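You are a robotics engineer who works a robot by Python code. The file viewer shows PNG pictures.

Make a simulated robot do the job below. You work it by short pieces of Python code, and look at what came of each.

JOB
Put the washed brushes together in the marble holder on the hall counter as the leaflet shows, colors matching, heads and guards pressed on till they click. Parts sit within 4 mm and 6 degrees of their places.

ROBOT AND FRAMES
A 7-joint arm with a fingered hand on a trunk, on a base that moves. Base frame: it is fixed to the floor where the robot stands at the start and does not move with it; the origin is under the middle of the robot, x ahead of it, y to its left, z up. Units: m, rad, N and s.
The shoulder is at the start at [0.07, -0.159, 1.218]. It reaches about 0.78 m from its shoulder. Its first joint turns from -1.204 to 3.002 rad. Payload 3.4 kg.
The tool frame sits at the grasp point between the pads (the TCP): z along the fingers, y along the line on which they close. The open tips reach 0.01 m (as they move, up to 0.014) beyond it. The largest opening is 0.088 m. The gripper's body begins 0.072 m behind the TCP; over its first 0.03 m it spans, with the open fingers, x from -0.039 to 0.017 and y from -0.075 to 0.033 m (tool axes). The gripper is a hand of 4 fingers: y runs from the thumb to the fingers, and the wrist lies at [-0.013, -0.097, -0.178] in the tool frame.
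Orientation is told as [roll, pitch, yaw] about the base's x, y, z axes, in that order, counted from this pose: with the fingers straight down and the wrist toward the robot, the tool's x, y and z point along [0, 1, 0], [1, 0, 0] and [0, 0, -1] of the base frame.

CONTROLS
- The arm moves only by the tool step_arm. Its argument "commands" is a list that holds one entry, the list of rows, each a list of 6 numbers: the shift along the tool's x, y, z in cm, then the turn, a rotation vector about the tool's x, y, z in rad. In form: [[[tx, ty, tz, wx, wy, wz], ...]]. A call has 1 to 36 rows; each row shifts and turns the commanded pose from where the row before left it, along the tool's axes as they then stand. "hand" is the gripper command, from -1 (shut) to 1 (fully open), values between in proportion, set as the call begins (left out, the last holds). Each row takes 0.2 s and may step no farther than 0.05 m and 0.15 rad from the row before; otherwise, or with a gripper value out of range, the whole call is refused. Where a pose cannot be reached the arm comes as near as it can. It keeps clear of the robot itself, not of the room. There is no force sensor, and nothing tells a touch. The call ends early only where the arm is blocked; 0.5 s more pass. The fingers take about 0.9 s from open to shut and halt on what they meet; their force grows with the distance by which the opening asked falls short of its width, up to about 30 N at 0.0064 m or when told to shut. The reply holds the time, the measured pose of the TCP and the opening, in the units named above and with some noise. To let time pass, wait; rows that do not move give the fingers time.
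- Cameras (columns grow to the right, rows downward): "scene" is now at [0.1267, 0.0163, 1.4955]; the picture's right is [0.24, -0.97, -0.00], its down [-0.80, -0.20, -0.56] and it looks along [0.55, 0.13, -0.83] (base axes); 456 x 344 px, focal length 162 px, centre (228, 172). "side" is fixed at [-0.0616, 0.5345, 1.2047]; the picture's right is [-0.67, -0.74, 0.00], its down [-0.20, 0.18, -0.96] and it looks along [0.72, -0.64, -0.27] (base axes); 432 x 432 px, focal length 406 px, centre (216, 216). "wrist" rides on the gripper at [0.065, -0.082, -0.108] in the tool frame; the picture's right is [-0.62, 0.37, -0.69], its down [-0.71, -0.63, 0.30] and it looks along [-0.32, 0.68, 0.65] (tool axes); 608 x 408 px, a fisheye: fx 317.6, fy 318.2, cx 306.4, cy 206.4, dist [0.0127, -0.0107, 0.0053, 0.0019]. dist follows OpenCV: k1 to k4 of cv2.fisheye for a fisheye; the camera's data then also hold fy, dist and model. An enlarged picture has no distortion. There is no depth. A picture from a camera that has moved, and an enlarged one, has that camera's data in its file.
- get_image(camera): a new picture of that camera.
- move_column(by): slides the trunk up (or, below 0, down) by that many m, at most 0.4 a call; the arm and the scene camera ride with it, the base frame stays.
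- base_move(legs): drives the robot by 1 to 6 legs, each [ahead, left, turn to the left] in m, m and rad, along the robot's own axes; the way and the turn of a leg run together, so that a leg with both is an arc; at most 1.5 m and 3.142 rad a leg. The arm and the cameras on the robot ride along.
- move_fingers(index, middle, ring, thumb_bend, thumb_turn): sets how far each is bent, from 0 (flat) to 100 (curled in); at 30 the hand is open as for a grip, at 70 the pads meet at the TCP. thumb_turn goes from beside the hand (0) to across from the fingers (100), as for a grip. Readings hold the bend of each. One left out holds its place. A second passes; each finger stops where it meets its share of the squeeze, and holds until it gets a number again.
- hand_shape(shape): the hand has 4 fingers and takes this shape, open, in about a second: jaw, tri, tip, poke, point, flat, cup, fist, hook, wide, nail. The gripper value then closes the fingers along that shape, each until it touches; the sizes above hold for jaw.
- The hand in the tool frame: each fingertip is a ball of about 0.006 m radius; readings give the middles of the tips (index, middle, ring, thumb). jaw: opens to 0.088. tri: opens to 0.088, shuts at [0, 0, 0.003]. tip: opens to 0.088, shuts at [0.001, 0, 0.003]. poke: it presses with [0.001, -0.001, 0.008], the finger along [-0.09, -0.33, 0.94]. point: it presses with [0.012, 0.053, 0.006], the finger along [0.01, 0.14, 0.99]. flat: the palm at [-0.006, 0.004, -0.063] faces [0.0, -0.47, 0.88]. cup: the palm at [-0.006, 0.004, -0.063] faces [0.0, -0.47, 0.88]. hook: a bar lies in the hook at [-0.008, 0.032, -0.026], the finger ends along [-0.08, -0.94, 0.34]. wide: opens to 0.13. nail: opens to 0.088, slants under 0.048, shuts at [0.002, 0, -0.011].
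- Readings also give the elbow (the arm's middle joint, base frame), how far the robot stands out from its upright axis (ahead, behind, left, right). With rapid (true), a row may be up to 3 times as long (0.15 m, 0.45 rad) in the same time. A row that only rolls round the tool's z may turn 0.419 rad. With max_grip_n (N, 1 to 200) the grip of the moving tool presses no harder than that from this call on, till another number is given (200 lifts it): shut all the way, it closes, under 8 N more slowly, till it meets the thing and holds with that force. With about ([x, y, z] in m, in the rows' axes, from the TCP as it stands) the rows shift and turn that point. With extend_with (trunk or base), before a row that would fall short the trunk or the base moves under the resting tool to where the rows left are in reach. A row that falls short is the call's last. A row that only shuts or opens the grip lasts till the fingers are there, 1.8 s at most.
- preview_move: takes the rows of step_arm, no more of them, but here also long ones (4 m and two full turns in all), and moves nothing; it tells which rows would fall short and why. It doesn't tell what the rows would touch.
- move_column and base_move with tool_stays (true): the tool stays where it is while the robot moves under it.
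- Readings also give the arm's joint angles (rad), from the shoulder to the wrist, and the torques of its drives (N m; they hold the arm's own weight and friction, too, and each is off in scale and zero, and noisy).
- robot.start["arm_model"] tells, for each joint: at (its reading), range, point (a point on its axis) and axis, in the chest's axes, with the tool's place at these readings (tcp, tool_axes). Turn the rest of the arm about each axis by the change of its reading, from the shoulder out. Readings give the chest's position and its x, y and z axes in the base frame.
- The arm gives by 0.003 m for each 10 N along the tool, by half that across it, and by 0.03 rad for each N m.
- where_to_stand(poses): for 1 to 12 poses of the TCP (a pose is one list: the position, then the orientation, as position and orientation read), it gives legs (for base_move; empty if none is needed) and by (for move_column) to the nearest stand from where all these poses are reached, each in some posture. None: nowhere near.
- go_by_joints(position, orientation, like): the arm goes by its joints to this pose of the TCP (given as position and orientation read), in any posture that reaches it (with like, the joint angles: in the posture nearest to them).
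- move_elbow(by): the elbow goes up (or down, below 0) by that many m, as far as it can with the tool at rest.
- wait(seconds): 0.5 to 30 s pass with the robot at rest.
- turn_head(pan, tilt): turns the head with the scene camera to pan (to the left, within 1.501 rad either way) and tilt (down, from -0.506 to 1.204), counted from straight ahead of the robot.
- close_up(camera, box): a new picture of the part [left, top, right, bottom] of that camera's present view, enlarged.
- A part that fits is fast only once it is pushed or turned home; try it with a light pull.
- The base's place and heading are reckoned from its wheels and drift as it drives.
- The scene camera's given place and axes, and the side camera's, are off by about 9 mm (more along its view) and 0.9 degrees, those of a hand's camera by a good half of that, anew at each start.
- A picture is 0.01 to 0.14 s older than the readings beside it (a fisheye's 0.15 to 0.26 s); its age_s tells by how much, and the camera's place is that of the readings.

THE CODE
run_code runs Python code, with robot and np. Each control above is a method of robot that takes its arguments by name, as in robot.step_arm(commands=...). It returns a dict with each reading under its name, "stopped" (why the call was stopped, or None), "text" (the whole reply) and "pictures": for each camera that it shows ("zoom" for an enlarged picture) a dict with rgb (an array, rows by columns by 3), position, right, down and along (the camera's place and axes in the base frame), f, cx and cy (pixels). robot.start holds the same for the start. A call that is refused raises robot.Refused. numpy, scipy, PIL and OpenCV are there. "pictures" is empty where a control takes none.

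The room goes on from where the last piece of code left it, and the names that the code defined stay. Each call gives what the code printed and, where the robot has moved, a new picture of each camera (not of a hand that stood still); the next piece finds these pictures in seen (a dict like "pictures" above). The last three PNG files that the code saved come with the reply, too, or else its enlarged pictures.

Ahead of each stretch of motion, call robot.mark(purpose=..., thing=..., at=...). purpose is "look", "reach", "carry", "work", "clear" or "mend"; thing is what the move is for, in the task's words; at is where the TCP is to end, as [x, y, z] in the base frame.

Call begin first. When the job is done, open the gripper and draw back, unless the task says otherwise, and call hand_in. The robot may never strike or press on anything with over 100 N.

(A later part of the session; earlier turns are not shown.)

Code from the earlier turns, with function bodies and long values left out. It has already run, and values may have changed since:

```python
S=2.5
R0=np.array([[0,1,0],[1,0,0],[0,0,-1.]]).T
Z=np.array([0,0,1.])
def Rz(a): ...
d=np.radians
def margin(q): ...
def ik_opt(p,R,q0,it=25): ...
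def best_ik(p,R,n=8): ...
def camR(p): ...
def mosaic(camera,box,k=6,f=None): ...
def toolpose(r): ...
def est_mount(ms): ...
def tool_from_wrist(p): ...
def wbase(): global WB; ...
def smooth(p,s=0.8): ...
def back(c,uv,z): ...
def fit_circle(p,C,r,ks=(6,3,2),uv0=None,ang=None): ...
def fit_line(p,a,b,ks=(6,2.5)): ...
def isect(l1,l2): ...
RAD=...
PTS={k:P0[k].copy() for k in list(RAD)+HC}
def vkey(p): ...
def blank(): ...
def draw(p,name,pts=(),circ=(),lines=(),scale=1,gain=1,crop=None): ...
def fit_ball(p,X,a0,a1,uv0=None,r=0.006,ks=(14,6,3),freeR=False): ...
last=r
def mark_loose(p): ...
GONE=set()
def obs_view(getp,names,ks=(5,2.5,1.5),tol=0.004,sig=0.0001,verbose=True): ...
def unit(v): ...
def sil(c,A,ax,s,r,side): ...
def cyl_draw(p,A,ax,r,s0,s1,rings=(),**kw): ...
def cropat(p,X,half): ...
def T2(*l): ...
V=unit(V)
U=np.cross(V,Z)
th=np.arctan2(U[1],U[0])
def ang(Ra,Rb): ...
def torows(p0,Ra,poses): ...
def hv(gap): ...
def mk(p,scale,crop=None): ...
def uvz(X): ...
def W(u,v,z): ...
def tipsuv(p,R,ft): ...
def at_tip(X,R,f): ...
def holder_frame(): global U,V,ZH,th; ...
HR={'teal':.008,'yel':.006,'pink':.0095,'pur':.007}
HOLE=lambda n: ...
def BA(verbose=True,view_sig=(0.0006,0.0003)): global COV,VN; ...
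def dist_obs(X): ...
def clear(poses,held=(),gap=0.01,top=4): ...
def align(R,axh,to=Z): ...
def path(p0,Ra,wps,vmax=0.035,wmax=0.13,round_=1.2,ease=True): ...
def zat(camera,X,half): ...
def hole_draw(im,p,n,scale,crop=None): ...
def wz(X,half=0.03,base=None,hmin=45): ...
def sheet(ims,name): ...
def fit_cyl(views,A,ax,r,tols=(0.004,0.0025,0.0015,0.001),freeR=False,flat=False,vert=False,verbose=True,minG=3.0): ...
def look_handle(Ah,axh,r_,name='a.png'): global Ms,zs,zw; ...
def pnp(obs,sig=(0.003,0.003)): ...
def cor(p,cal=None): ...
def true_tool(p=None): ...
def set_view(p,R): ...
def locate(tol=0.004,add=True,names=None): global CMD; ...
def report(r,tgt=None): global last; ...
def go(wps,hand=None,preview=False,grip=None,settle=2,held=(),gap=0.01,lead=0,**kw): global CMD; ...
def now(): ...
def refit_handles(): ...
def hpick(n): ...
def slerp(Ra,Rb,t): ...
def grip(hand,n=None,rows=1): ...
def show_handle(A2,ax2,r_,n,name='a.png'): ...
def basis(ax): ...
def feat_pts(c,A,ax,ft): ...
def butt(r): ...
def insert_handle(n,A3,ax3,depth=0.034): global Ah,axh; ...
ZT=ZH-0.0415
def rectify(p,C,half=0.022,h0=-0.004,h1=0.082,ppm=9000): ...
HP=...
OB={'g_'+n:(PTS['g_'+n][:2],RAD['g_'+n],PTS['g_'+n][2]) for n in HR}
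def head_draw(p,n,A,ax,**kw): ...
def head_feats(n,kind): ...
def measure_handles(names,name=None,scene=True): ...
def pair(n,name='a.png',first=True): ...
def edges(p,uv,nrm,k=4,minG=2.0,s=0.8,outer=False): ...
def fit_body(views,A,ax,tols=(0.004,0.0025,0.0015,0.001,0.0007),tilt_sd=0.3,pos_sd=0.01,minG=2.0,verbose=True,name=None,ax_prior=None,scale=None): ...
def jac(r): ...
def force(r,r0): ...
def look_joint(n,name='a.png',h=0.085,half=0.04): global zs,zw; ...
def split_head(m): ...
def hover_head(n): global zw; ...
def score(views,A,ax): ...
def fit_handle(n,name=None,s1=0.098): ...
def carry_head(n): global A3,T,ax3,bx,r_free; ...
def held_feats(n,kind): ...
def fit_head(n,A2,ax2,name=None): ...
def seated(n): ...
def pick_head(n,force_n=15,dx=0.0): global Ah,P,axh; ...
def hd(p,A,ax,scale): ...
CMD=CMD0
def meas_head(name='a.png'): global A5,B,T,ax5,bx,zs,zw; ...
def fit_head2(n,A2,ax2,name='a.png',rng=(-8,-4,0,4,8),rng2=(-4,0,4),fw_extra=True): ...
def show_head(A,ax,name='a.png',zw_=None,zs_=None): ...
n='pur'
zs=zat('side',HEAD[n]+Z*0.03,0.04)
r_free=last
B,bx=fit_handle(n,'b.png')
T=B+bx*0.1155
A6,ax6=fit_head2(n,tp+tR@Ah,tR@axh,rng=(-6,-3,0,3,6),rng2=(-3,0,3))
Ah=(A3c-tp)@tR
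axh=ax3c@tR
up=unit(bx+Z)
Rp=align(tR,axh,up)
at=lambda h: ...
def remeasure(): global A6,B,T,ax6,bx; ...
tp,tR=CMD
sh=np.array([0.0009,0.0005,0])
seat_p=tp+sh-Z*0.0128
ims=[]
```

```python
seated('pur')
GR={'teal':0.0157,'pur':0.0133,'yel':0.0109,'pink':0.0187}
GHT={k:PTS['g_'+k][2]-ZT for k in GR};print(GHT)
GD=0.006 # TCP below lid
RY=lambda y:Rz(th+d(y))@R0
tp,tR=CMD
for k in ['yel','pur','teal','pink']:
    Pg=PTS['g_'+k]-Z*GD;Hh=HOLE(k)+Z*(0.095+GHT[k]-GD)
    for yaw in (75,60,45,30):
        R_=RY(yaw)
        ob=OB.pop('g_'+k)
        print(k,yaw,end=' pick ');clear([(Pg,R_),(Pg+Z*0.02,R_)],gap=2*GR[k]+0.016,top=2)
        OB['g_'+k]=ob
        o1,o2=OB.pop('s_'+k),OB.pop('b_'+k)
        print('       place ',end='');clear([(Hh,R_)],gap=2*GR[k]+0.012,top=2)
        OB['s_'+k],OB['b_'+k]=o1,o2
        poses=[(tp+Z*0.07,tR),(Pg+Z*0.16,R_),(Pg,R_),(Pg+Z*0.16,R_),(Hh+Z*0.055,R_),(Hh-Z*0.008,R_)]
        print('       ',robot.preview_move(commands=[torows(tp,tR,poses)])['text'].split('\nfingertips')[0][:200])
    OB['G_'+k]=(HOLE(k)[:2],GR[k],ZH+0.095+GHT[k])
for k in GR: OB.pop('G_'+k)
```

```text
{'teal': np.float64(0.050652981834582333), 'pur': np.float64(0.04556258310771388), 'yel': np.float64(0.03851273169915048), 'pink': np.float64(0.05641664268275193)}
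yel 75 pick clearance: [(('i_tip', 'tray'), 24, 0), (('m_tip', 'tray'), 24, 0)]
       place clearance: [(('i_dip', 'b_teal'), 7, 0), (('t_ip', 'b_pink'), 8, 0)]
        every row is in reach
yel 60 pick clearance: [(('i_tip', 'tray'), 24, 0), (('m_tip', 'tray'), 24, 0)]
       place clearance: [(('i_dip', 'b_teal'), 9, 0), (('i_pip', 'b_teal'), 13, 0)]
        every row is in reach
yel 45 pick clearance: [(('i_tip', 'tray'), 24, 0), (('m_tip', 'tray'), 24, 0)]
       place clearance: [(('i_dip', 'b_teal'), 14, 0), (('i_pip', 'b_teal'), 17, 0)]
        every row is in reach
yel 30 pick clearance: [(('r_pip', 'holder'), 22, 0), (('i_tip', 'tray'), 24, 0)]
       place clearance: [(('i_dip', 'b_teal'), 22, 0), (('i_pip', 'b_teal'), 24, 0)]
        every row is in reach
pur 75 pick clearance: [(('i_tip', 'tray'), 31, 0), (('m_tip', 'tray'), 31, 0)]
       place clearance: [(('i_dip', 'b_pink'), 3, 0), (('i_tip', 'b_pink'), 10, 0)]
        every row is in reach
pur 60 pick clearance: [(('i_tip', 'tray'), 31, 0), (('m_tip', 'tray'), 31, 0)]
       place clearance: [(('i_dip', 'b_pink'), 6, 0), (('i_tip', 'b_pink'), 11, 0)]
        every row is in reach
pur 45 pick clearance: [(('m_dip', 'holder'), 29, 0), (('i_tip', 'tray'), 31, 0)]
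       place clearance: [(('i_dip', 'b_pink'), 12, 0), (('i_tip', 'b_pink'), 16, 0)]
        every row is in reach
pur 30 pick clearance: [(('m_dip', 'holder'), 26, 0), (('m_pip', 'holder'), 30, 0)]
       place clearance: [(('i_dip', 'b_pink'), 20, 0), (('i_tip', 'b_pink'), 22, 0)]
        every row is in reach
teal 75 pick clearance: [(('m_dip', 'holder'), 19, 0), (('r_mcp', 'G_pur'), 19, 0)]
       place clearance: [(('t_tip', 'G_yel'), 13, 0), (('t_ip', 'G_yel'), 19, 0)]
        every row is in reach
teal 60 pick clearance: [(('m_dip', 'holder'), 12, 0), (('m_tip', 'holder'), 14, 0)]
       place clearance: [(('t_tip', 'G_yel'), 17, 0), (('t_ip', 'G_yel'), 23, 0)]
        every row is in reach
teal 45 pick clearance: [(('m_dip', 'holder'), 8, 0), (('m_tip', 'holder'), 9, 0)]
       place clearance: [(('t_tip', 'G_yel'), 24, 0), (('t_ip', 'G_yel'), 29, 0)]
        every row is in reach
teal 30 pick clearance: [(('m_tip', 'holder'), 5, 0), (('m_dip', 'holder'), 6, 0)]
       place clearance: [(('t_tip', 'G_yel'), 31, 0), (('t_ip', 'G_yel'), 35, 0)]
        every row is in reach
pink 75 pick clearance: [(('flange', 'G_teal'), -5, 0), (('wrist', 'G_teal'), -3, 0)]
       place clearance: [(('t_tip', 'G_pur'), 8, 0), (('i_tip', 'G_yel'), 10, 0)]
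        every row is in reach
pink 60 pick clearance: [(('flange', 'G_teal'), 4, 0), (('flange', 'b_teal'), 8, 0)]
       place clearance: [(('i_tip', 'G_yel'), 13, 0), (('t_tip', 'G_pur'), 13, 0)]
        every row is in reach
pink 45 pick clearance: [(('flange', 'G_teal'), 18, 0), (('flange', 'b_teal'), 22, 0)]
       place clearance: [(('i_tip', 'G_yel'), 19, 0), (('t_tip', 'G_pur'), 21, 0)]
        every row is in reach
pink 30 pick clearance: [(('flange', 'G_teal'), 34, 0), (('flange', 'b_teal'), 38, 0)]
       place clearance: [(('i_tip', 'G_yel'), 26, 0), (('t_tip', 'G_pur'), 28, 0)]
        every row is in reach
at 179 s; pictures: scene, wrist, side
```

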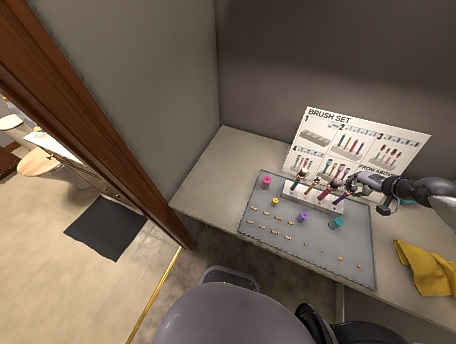

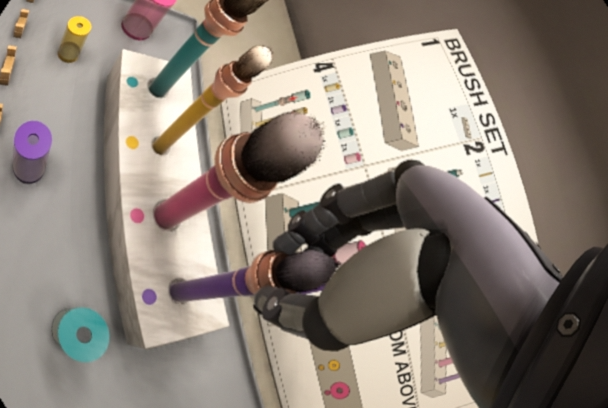

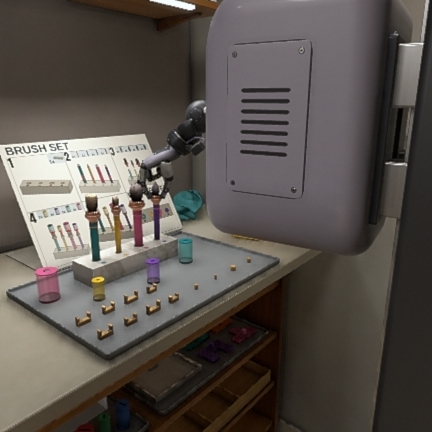

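```python
R45=RY(45)
tp,tR=CMD;tp=tp-Z*0.0033
n='yel';Pg=PTS['g_yel']-Z*GD
wps=[(tp+Z*0.02,tR,0.01),(tp+Z*0.055,tR,0.03),(tp+Z*0.06-U*0.08+V*0.02,R45),(Pg+Z*0.10,R45),(Pg+Z*0.03,R45,0.018)]
clear(path(tp,tR,wps),gap=0.036,top=8);clear(path(tp,tR,wps)[4:],gap=0.036,top=4)
robot.mark(purpose='clear',thing='purple brush head',at=list(tp+Z*0.055))
go([(tp,tR,0.002)],settle=0,ease=False)
grip(hv(0.037))
robot.mark(purpose='reach',thing='yellow guard',at=list(Pg))
go(wps)
locate()
zw=wz(PTS['g_'+n]-Z*0.015,0.04);z2=zat('side',(HOLE('yel')+HOLE('pink'))/2+Z*0.07,0.11)
G0=PTS['g_'+n]
sheet([draw(zw,None,gain=1.3,scale=1.3,circ=[(G0,GR[n],Z),(G0-Z*GHT[n],GR[n],Z)]),draw(z2,None,gain=1.3,scale=790/z2['rgb'].shape[0])],'a.png')
```

```text
clearance: [(('t_tip', 's_pur'), 4, 0), (('i_tip', 's_pur'), 6, 0), (('m_tip', 's_pur'), 7, 0), (('t_tip', 'b_pur'), 8, 0), (('i_tip', 'b_pur'), 10, 1), (('m_tip', 'b_pur'), 10, 2), (('i_pip', 'b_pink'), 11, 0), (('t_ip', 'b_pur'), 12, 0)]
clearance: [(('t_tip', 'g_yel'), 19, 13), (('m_tip', 'g_yel'), 19, 13), (('i_tip', 'g_yel'), 19, 13), (('i_tip', 'b_pink'), 22, 0)]
t 180.0 stopped None gap 0.0167 cmd [0.7004 0.0274 0.9892] reading-cmd mm [0.9 0.7 1.8] rot mrad [ 0.3  0.8 -0. ]
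  q [2.433, 1.419, 0.457, 1.784, -1.321, -0.613, -0.407] tau [5.93, -7.81, 6.82, -1.06, 0.22, 0.45, -0.01]
  tips [[0.0062, 0.0125, 0.0028], [-0.0079, 0.0129, 0.0031], [-0.0223, -0.0035, -0.0554], [0.0, -0.016, 0.0027]] bend [64.0, 64.0, 100.0, 61.0, 100.0] elbow [0.3791, -0.1819, 1.2419]
t 181.5 stopped None gap 0.0378 cmd [0.7004 0.0274 0.9892] reading-cmd mm [1.  0.7 1.8] rot mrad [ 0.1  0.6 -0.2]
  q [2.431, 1.417, 0.457, 1.784, -1.319, -0.613, -0.407] tau [6.32, -7.21, 6.81, -0.73, 0.16, 0.35, 0.03]
  tips [[0.0072, 0.0253, 0.0024], [-0.0061, 0.0254, 0.003], [-0.0212, -0.0053, -0.0463], [-0.0012, -0.0265, 0.0027]] bend [53.0, 53.0, 95.0, 52.0, 100.0] elbow [0.3791, -0.1819, 1.2419]
t 185.6 stopped None gap 0.0383 cmd [0.5897 0.234  0.9064] reading-cmd mm [0.6 0.1 2.9] rot mrad [-2.1 -3.2  1.5]
  q [1.855, 0.927, 0.759, 2.096, -2.391, -0.497, 1.021] tau [8.34, -0.99, 5.98, -0.37, -0.16, 0.19, 0.08]
  tips [[0.0072, 0.0253, 0.0024], [-0.0061, 0.0254, 0.003], [-0.0212, -0.0053, -0.0463], [-0.0012, -0.0265, 0.0027]] bend [53.0, 53.0, 95.0, 52.0, 100.0] elbow [0.4836, -0.0845, 1.2488]
pnp rot mrad [ 0.4 -0.6  0.2] shift mm [0.91 0.79 0.78] sd [2.  1.9 2.  0.7 0.4 1. ] rms 0.07
  located with ['g_yel'] tool moved mm [1.  0.8 0.8] vs reading [ 0.4  0.8 -2.1]
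at 186 s; pictures: scene, wrist, side, a.png
```

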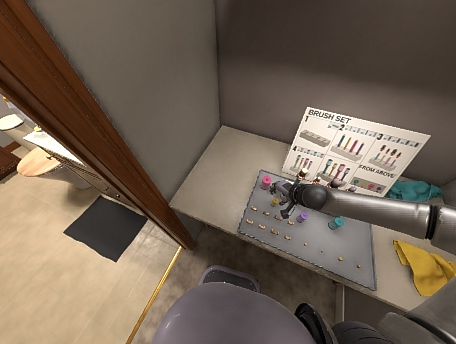

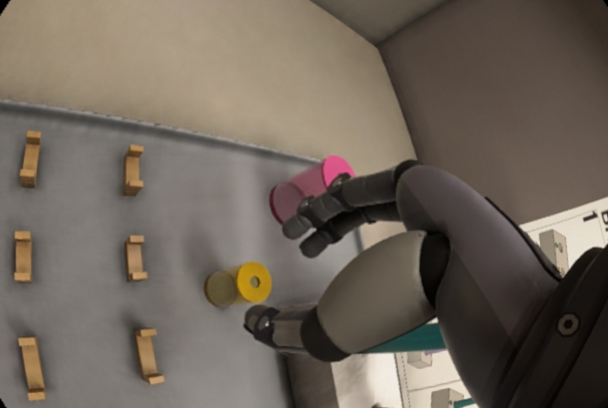

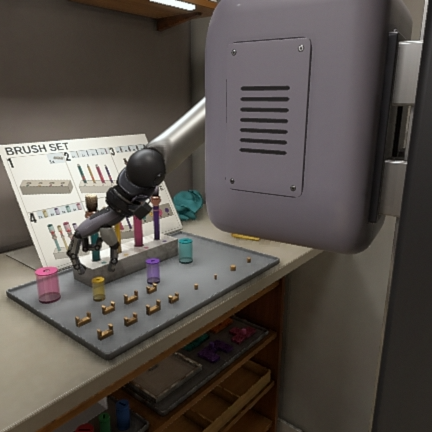

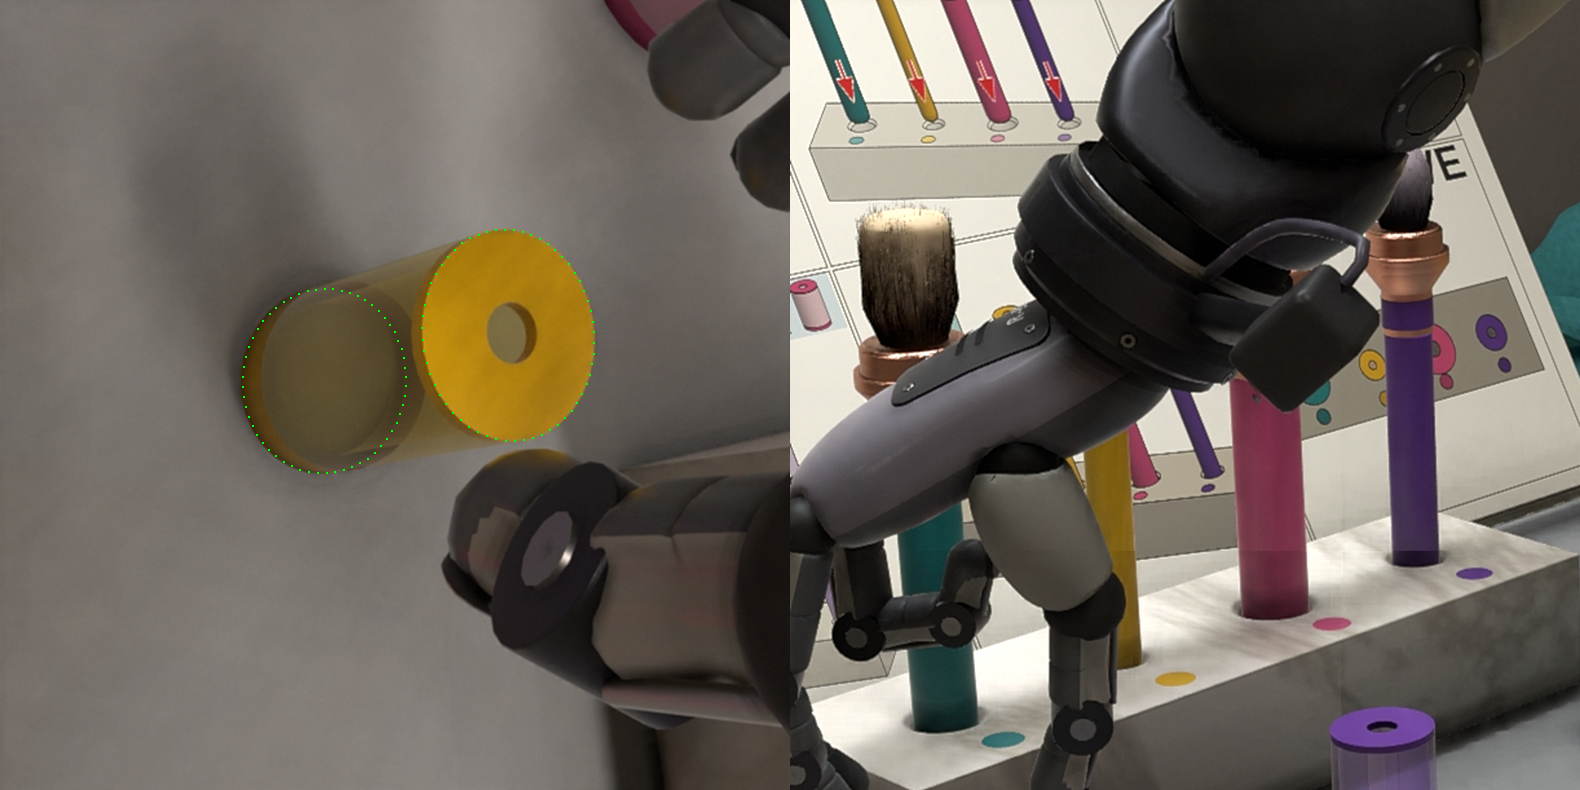

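```python
def cyl(p,A,ax,r_,h,scale=None,gain=1.3,pts=()):
    c=cor(p);L=[tuple(sil(c,A,ax,np.array([0,h]),r_,sd)[0]) for sd in (1,-1)]
    return draw(p,None,gain=gain,scale=scale or 880/p['rgb'].shape[0],circ=[(A,r_,ax),(A+ax*h,r_,ax)],lines=L,pts=list(pts))
def pick_guard(n,R_,force_n=15):
    global Ah,axh,Pg,zw,zs
    Pg=PTS['g_'+n]-Z*GD-R_[:,1]*0.0003
    go([(Pg+Z*0.012,R_,0.009),(Pg,R_,0.004)],settle=1)
    grip(-1,force_n);GONE.append('g_'+n) if isinstance(GONE,list) else GONE.add('g_'+n)
    OB.pop('g_'+n,None)
    locate(add=False)
    tp,tR=CMD;A=PTS['g_'+n]-Z*GHT[n];Ah=(A-tp)@tR;axh=Z@tR;print('in hand',np.round(Ah,4))
    zw=wz(A+Z*GHT[n]/2,0.04);zs=zat('side',A+Z*GHT[n]*0.6,0.045)
    sheet([cyl(zw,A,Z,GR[n],GHT[n]),cyl(zs,A,Z,GR[n],GHT[n])],'a.png')
print(type(GONE))
pick_guard(n,R45)
```

```text
<class 'set'>
t 187.5 stopped None gap 0.0383 cmd [0.5895 0.2338 0.8764] reading-cmd mm [ 0.8 -0.2  0.2] rot mrad [-0.8 -1.6 -0.9]
  q [1.726, 0.918, 0.803, 2.044, -2.515, -0.485, 1.08] tau [8.35, -0.6, 5.96, 0.47, -0.17, 0.06, 0.08]
  tips [[0.0072, 0.0253, 0.0024], [-0.0061, 0.0254, 0.003], [-0.0212, -0.0053, -0.0463], [-0.0012, -0.0265, 0.0027]] bend [53.0, 53.0, 95.0, 52.0, 100.0] elbow [0.4884, -0.078, 1.2274]
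t 189.4 stopped None gap 0.0148 cmd [0.5895 0.2338 0.8764] reading-cmd mm [ 0.5 -0.2  0. ] rot mrad [-0.8 -1.2 -1.3]
  q [1.726, 0.918, 0.803, 2.046, -2.515, -0.487, 1.08] tau [8.8, -0.93, 5.67, 0.28, -0.1, 0.16, 0.04]
  tips [[0.0073, 0.0125, 0.0021], [-0.0074, 0.0119, 0.0023], [-0.0202, -0.0054, -0.0506], [0.0009, -0.0148, 0.0023]] bend [65.0, 65.0, 99.0, 62.0, 100.0] elbow [0.4851, -0.0798, 1.2271]
pnp rot mrad [-0.1  0.5 -0.2] shift mm [-0.57 -0.34 -0.83] sd [2.  1.9 1.9 1.  0.4 0.7] rms 0.05
  located with ['dot_teal'] tool moved mm [-0.6 -0.4 -0.9] vs reading [-1.2 -0.2 -0.9]
in hand [-0.0003  0.001   0.0316]
at 189 s; pictures: scene, wrist, side, a.png
```

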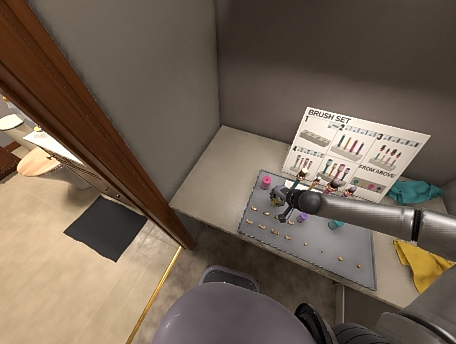

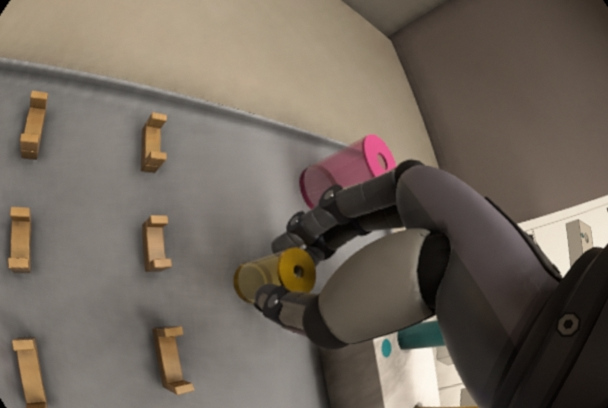

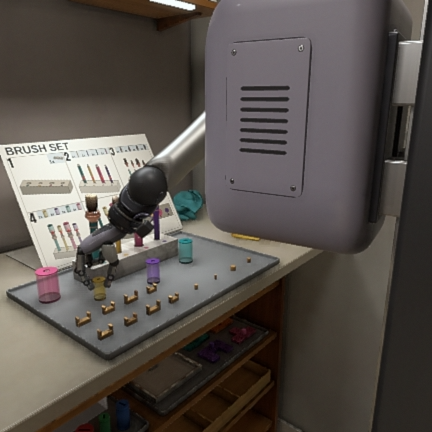

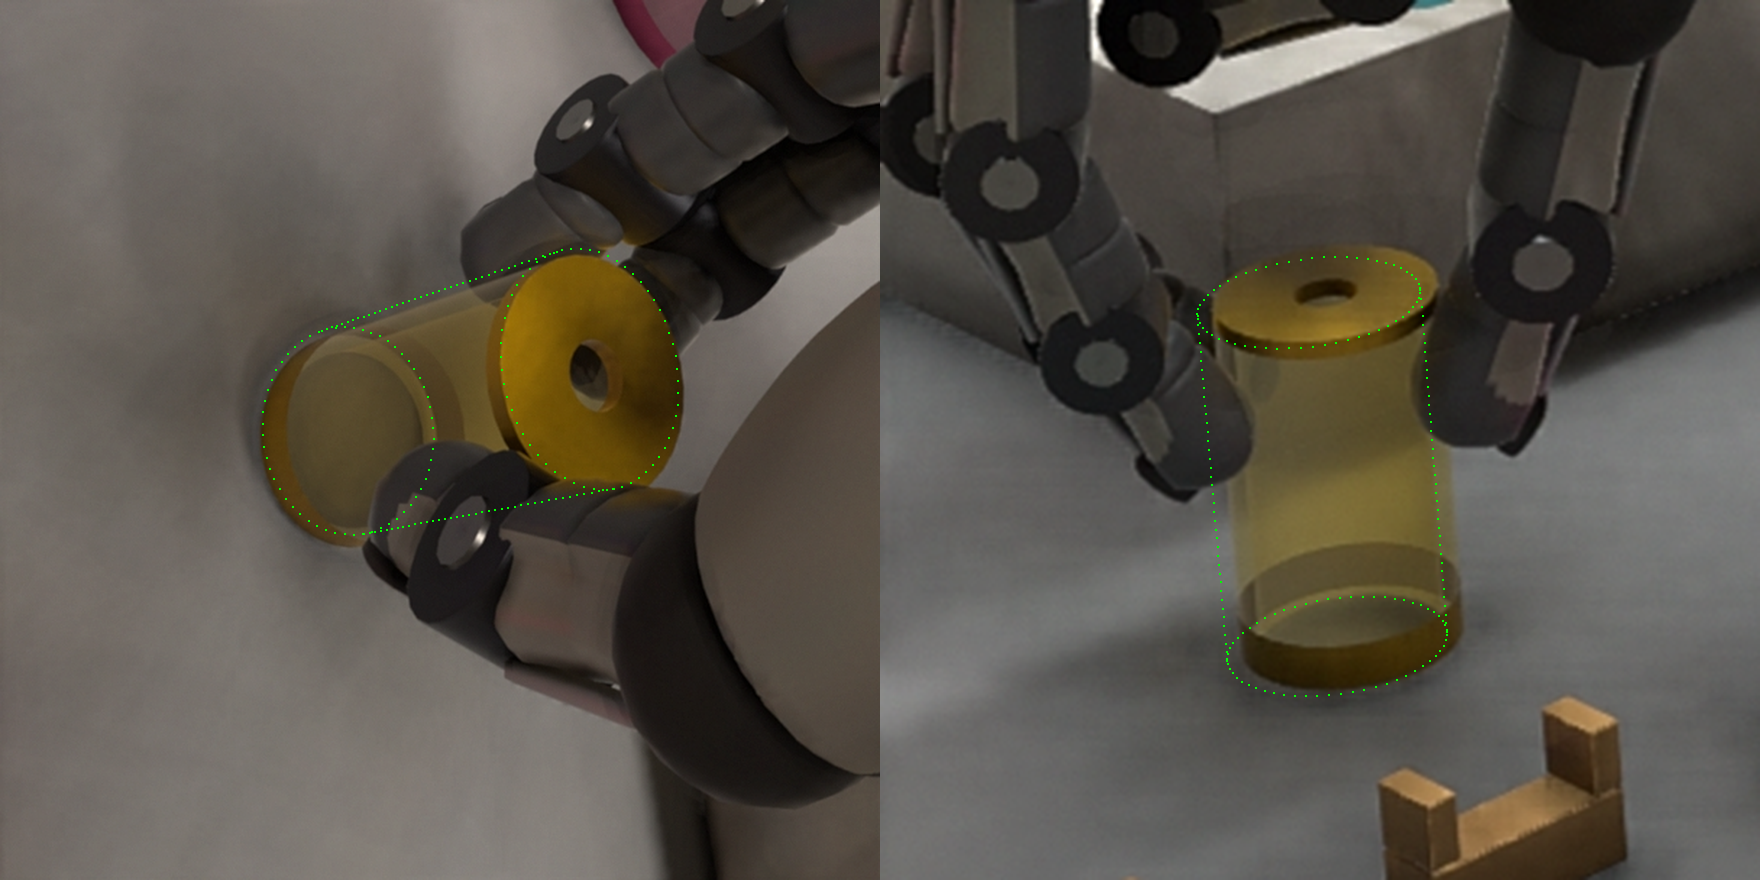

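```python
NAME={'pink':'pink','yel':'yellow','pur':'purple','teal':'teal'}
def guard_feats(n,kind):
    r_,h=GR[n],GHT[n]
    if kind=='side': return [('sil',np.linspace(0.001,0.004,4),r_),('ring',0,r_,0,65,12),('ring',0.0045,r_,0,55,10),('ring',h,r_,180,50,8),('sil',np.linspace(0.008,h-0.02,6),r_)]
    return [('ring',0,r_,-15,65,14),('ring',h,r_,-45,90,16),('sil',np.linspace(0.001,0.004,3),r_,(-1,))]
def fit_guard(n,A2,ax2,name='a.png',rng=(-6,-3,0,3,6),rng2=(-3,0,3),pts=()):
    global zs_,zw_
    r_,h=GR[n],GHT[n]
    zs_=zat('side',A2+ax2*h*0.35,0.022+h*0.5);zw_=wz(A2+ax2*h*0.45,0.02+h*0.45)
    views=[(zs_,guard_feats(n,'side')),(zw_,guard_feats(n,'wrist'))];tR=CMD[1];G=A2+ax2*(h-0.009);res_=[]
    for a in rng:
        for b in rng2:
            ax_=unit(ax2+tR[:,0]*np.tan(d(a))+tR[:,1]*np.tan(d(b)))
            try: A_,ax_=fit_body(views,G-ax_*(h-0.009),ax_,tols=(0.0016,0.0008,0.0005),tilt_sd=0.1,verbose=False)
            except Exception as e: continue
            res_.append((score(views,A_,ax_),A_,ax_))
    res_.sort(key=lambda x:-x[0]);print([(round(float(s),1),np.round(np.degrees(a[:2]),1).tolist()) for s,_,a in res_[:8]])
    A_,ax_=fit_body(views,res_[0][1],res_[0][2],tols=(0.0005,0.0004),tilt_sd=0.1)
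    sheet([cyl(zw_,A_,ax_,r_,h,pts=pts),cyl(zs_,A_,ax_,r_,h,pts=pts)],name);return A_,ax_
def carry_guard(n,R_,via=None,over=0.007):
    global r_free,A6,ax6,B,bx,T
    Rp=align(R_,axh);H=HOLE(n);pre=H+Z*(0.07+HP[n][4]+over)-Rp@Ah
    held=[(Ah+axh*s,GR[n]) for s in (GR[n]*0.6,0.025)];tp,tR=CMD
    wps=[(tp+Z*0.015,tR,0.008),(tp+Z*0.11,tR,0.035)]+(via or [])+[(pre+Z*0.016-U*0.055,Rp),(pre+Z*0.012,Rp,0.025),(pre,Rp,0.005)]
    clear(path(tp,tR,wps)[2:],held,gap=2*GR[n]-0.006,top=6)
    return wps
Ah=np.array([-0.0003,-0.0004,0.0316])
wps=carry_guard(n,R45);go(wps,preview=True)
```

```text
clearance: [(('held0', 'b_yel'), 3, 12), (('held1', 'b_yel'), 21, 12), (('held0', 's_yel'), 25, 12), (('t_tip', 'b_yel'), 30, 12), (('m_tip', 'b_yel'), 31, 12), (('i_tip', 'b_yel'), 31, 12)]
clearance: [(('m_tip', 'tray'), 27, 0), (('i_tip', 'tray'), 27, 0), (('t_tip', 'tray'), 27, 0), (('r_pip', 'holder'), 27, 0)]
17 every row is in reach
at 189 s; pictures: scene, wrist, side
```

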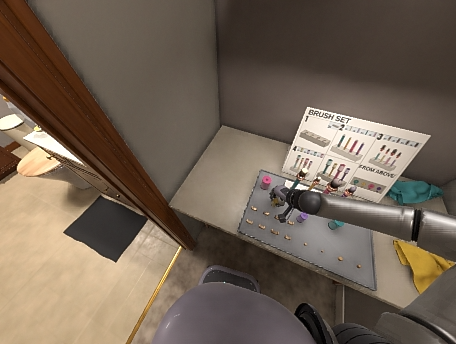

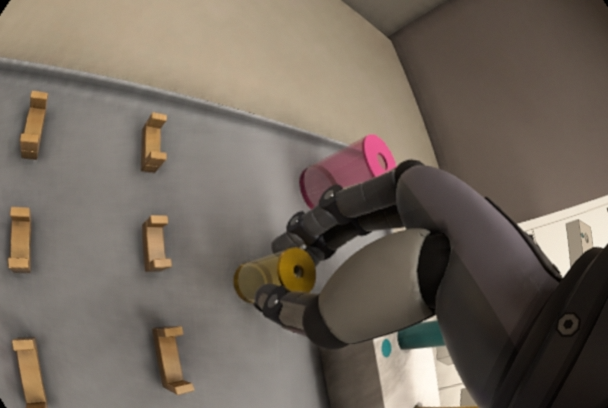

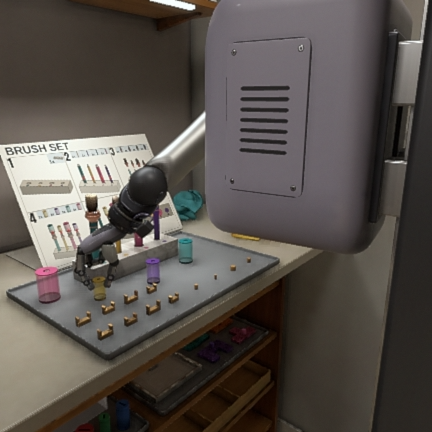

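```python
def fit_brush(n,name='b.png'):
    r_=HR[n];H=HOLE(n);rb,rr,rs,rbr,ht=HP[n];z1=zat('side',H+Z*0.06,0.06);z2=wz(H+Z*0.06,0.055)
    s0=0.1035
    fs=[('sil',np.linspace(0.05,0.1,16),r_),('sil',s0+np.linspace(0.003,0.009,5),rb),('ring',s0+0.0108,rb,0,60,8)]
    fw=[('sil',np.linspace(0.05,0.1,20),r_),('ring',s0+0.0015,rb,0,60,8)]
    B,bx=fit_body([(z1,fs),(z2,fw)],H-Z*0.0335,Z,tols=(0.003,0.002,0.001,0.0007),tilt_sd=0.05,pos_sd=0.0007)
    F=B+bx*s0
    sheet([draw(p,None,gain=1.3,scale=880/p['rgb'].shape[0],circ=[(F+bx*0.0108,rb,bx),(F+bx*0.025,rr,bx),(F+bx*0.0315,rs,bx)],lines=[tuple(sil(cor(p),B,bx,np.array([0.04,0.1]),r_,sd)[0]) for sd in (1,-1)],pts=[F+bx*ht]) for p in (z2,z1)],name)
    return B,bx
def meas_guard(first=False):
    global B,bx,S,A6,ax6
    locate(add=first);tp,tR=CMD
    B,bx=fit_brush(n);S=B+bx*(0.1035+0.025)
    A4=tp+tR@Ah;ax4=tR@axh
    A6,ax6=fit_guard(n,A4,ax4,**({} if first else dict(rng=(-2,0,2),rng2=(-2,0,2))))
    print('ledge - hole',np.round((S-HOLE(n))*1e3,1),'brush tilt',np.round(np.degrees(bx[:2]),1))
    print('pred foot - ledge',np.round((A4-S)*1e3,1),np.round(np.degrees(ax4[:2]),1),'fit',np.round((A6-S)*1e3,1),np.round(np.degrees(ax6[:2]),1))
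robot.mark(purpose='carry',thing='yellow guard',at=list(HOLE(n)+Z*(0.095+GHT[n]-GD)))
go(wps);r_free=last
meas_guard(True)
```

```text
t 193.0 stopped None gap 0.0143 cmd [0.6832 0.1392 1.049 ] reading-cmd mm [-0.  -0.6  0.3] rot mrad [-0.8 -3.6  0.7]
  q [2.367, 1.127, 0.632, 1.857, -1.229, -0.663, -0.148] tau [7.61, -4.92, 6.81, -1.68, 0.04, 0.26, 0.08]
  tips [[0.0073, 0.0125, 0.0021], [-0.0074, 0.0119, 0.0023], [-0.0211, -0.0048, -0.0551], [0.0009, -0.0148, 0.0023]] bend [65.0, 65.0, 100.0, 62.0, 100.0] elbow [0.4246, -0.1413, 1.2976]
pnp rot mrad [-1.5 -0.8  1. ] shift mm [ 0.43 -0.65 -0.04] sd [1.1 1.8 0.4 0.5 0.3 0.2] rms 0.61
  located with ['dot_teal', 'dot_yel', 'dot_pink', 'g_pink', 'g_pur', 'hold_FL'] tool moved mm [ 0.5 -0.7 -0. ] vs reading [ 0.5 -0.1 -0.3]
body [0.6828 0.1385 0.853 ] [ 3.2e-03 -5.0e-04  1.0e+00] sd [0.22 0.09 0.08 2.44 1.3 ] res mm [('sid', 'sil', 32, 0.18), ('sid', 'sil', 10, 0.08), ('sid', 'ring', 8, 0.07), ('wri', 'sil', 40, 0.04), ('wri', 'ring', 6, 0.14)]
[(46.0, [0.9, 0.4]), (46.0, [1.0, 0.5]), (46.0, [0.9, 0.4]), (46.0, [1.0, 0.5]), (46.0, [1.0, 0.5]), (46.0, [1.0, 0.5]), (46.0, [0.9, 0.4]), (46.0, [1.0, 0.5])]
body [0.6837 0.1376 1.018 ] [0.0165 0.0079 0.9998] sd [0.06 0.05 0.04 2.15 2.14] res mm [('sid', 'sil', 8, 0.08), ('sid', 'ring', 12, 0.29), ('sid', 'ring', 10, 0.04), ('sid', 'ring', 8, 0.21), ('sid', 'sil', 11, 0.07), ('wri', 'ring', 13, 0.04), ('wri', 'ring', 15, 0.06), ('wri', 'sil', 3, 0.09)]
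ledge - hole [ 0.1 -0.3 96.1] brush tilt [ 0.2 -0. ]
pred foot - ledge [ 0.5 -0.4 35.9] [-0.   0.1] fit [ 0.4 -0.8 36.5] [0.9 0.5]
at 193 s; pictures: scene, wrist, side, b.png, a.png
```

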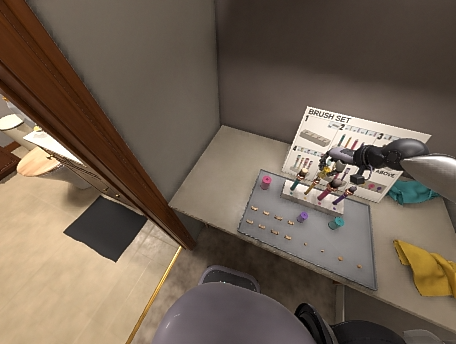

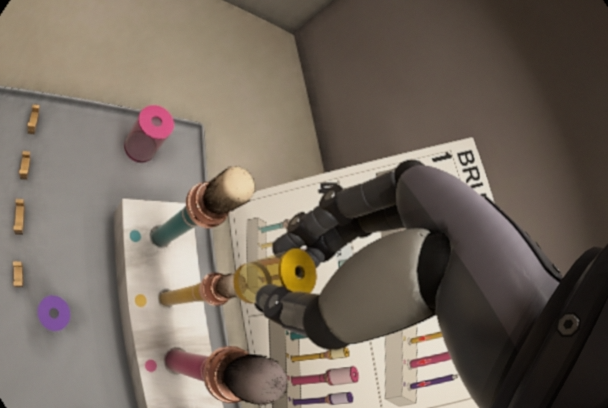

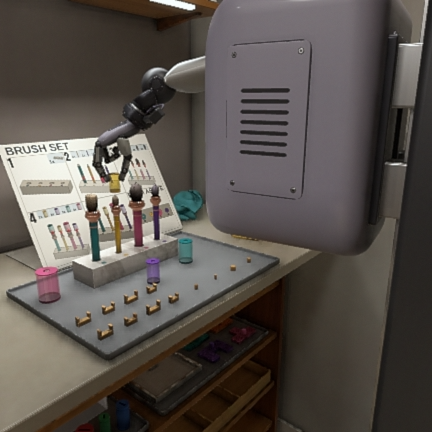

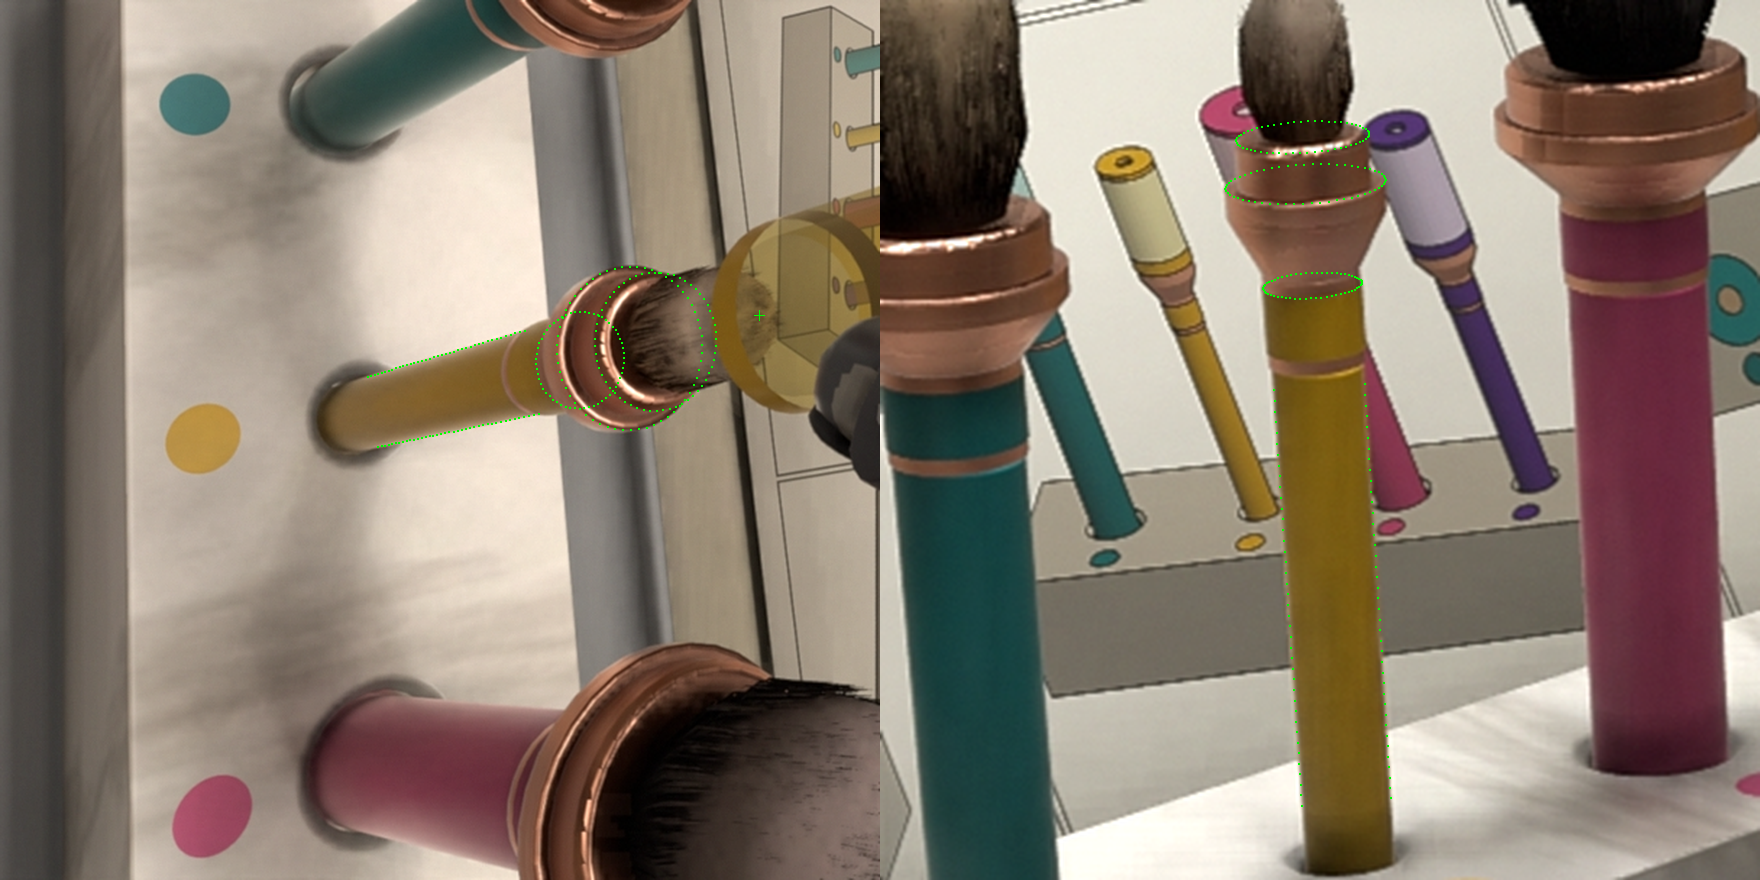

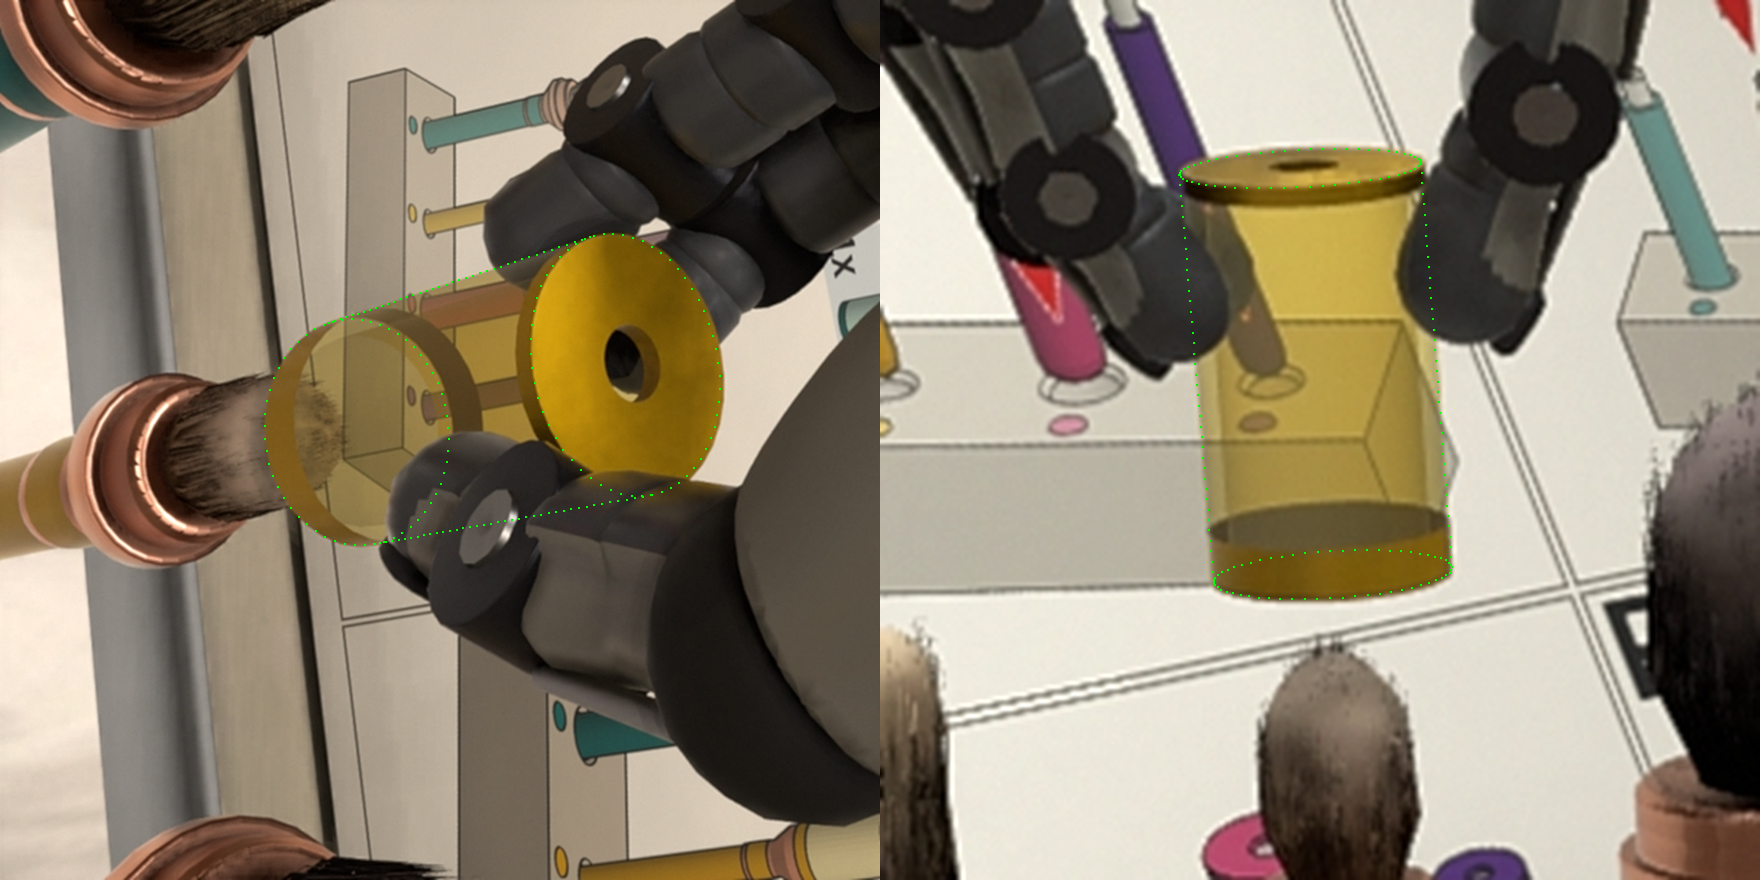

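```python
def aim_guard():
    global Ah,axh,up,Rp,at
    tp,tR=CMD;Ah=(A6-tp)@tR;axh=ax6@tR;up=unit(bx+Z);Rp=align(tR,axh,up)
    at=lambda h:S+up*h-Rp@Ah
aim_guard()
robot.mark(purpose='work',thing='yellow guard',at=list(at(-0.004)))
go([(at(0.031),Rp,0.005),(at(0.014),Rp,0.007),(at(0.0085),Rp,0.003)],round_=0.4,wmax=0.04)
force(last,r_free);meas_guard()
```

```text
t 194.8 stopped None gap 0.0143 cmd [0.6828 0.1391 1.021 ] reading-cmd mm [-0.  -0.6  1.7] rot mrad [0.9 0.5 0.2]
  q [2.316, 1.124, 0.6, 1.868, -1.271, -0.571, -0.14] tau [7.91, -5.22, 6.48, -1.49, 0.11, 0.37, 0.03]
  tips [[0.0073, 0.0125, 0.0021], [-0.0074, 0.0119, 0.0023], [-0.0211, -0.0048, -0.0551], [0.0009, -0.0148, 0.0023]] bend [65.0, 65.0, 100.0, 62.0, 100.0] elbow [0.4277, -0.1376, 1.2919]
  force on hand (N) [-0.4 -0.9  0.7]
pnp rot mrad [ 1.1 -0.3 -0.7] shift mm [0.11 0.19 0.53] sd [1.1 1.8 0.4 0.4 0.3 0.2] rms 0.5
  located with ['dot_teal', 'dot_yel', 'dot_pink', 'g_pink', 'g_pur', 'hold_FL'] tool moved mm [0.2 0.2 0.6] vs reading [ 0.2  0.8 -1.1]
body [0.683  0.1384 0.8531] [9.0e-04 1.4e-03 1.0e+00] sd [0.21 0.09 0.08 2.34 1.26] res mm [('sid', 'sil', 32, 0.17), ('sid', 'sil', 10, 0.06), ('sid', 'ring', 7, 0.05), ('wri', 'sil', 40, 0.05), ('wri', 'ring', 8, 0.03)]
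[(44.9, [0.1, -0.3]), (44.9, [0.1, -0.3]), (44.9, [0.1, -0.3]), (44.9, [0.1, -0.3]), (44.8, [0.1, -0.3]), (44.8, [0.1, -0.3]), (44.8, [0.1, -0.3]), (44.8, [0.1, -0.3])]
body [0.6834 0.1389 0.9907] [ 0.001  -0.0054  1.    ] sd [0.06 0.05 0.05 2.21 2.19] res mm [('sid', 'sil', 7, 0.07), ('sid', 'ring', 9, 0.32), ('sid', 'ring', 10, 0.06), ('sid', 'ring', 7, 0.21), ('sid', 'sil', 12, 0.12), ('wri', 'ring', 14, 0.11), ('wri', 'ring', 15, 0.06), ('wri', 'sil', 3, 0.06)]
ledge - hole [-0.1 -0.2 96.2] brush tilt [0.1 0.1]
pred foot - ledge [0.3 0.2 9. ] [ 0.1 -0.1] fit [0.3 0.3 9.1] [ 0.1 -0.3]
at 195 s; pictures: scene, wrist, side, b.png, a.png
```

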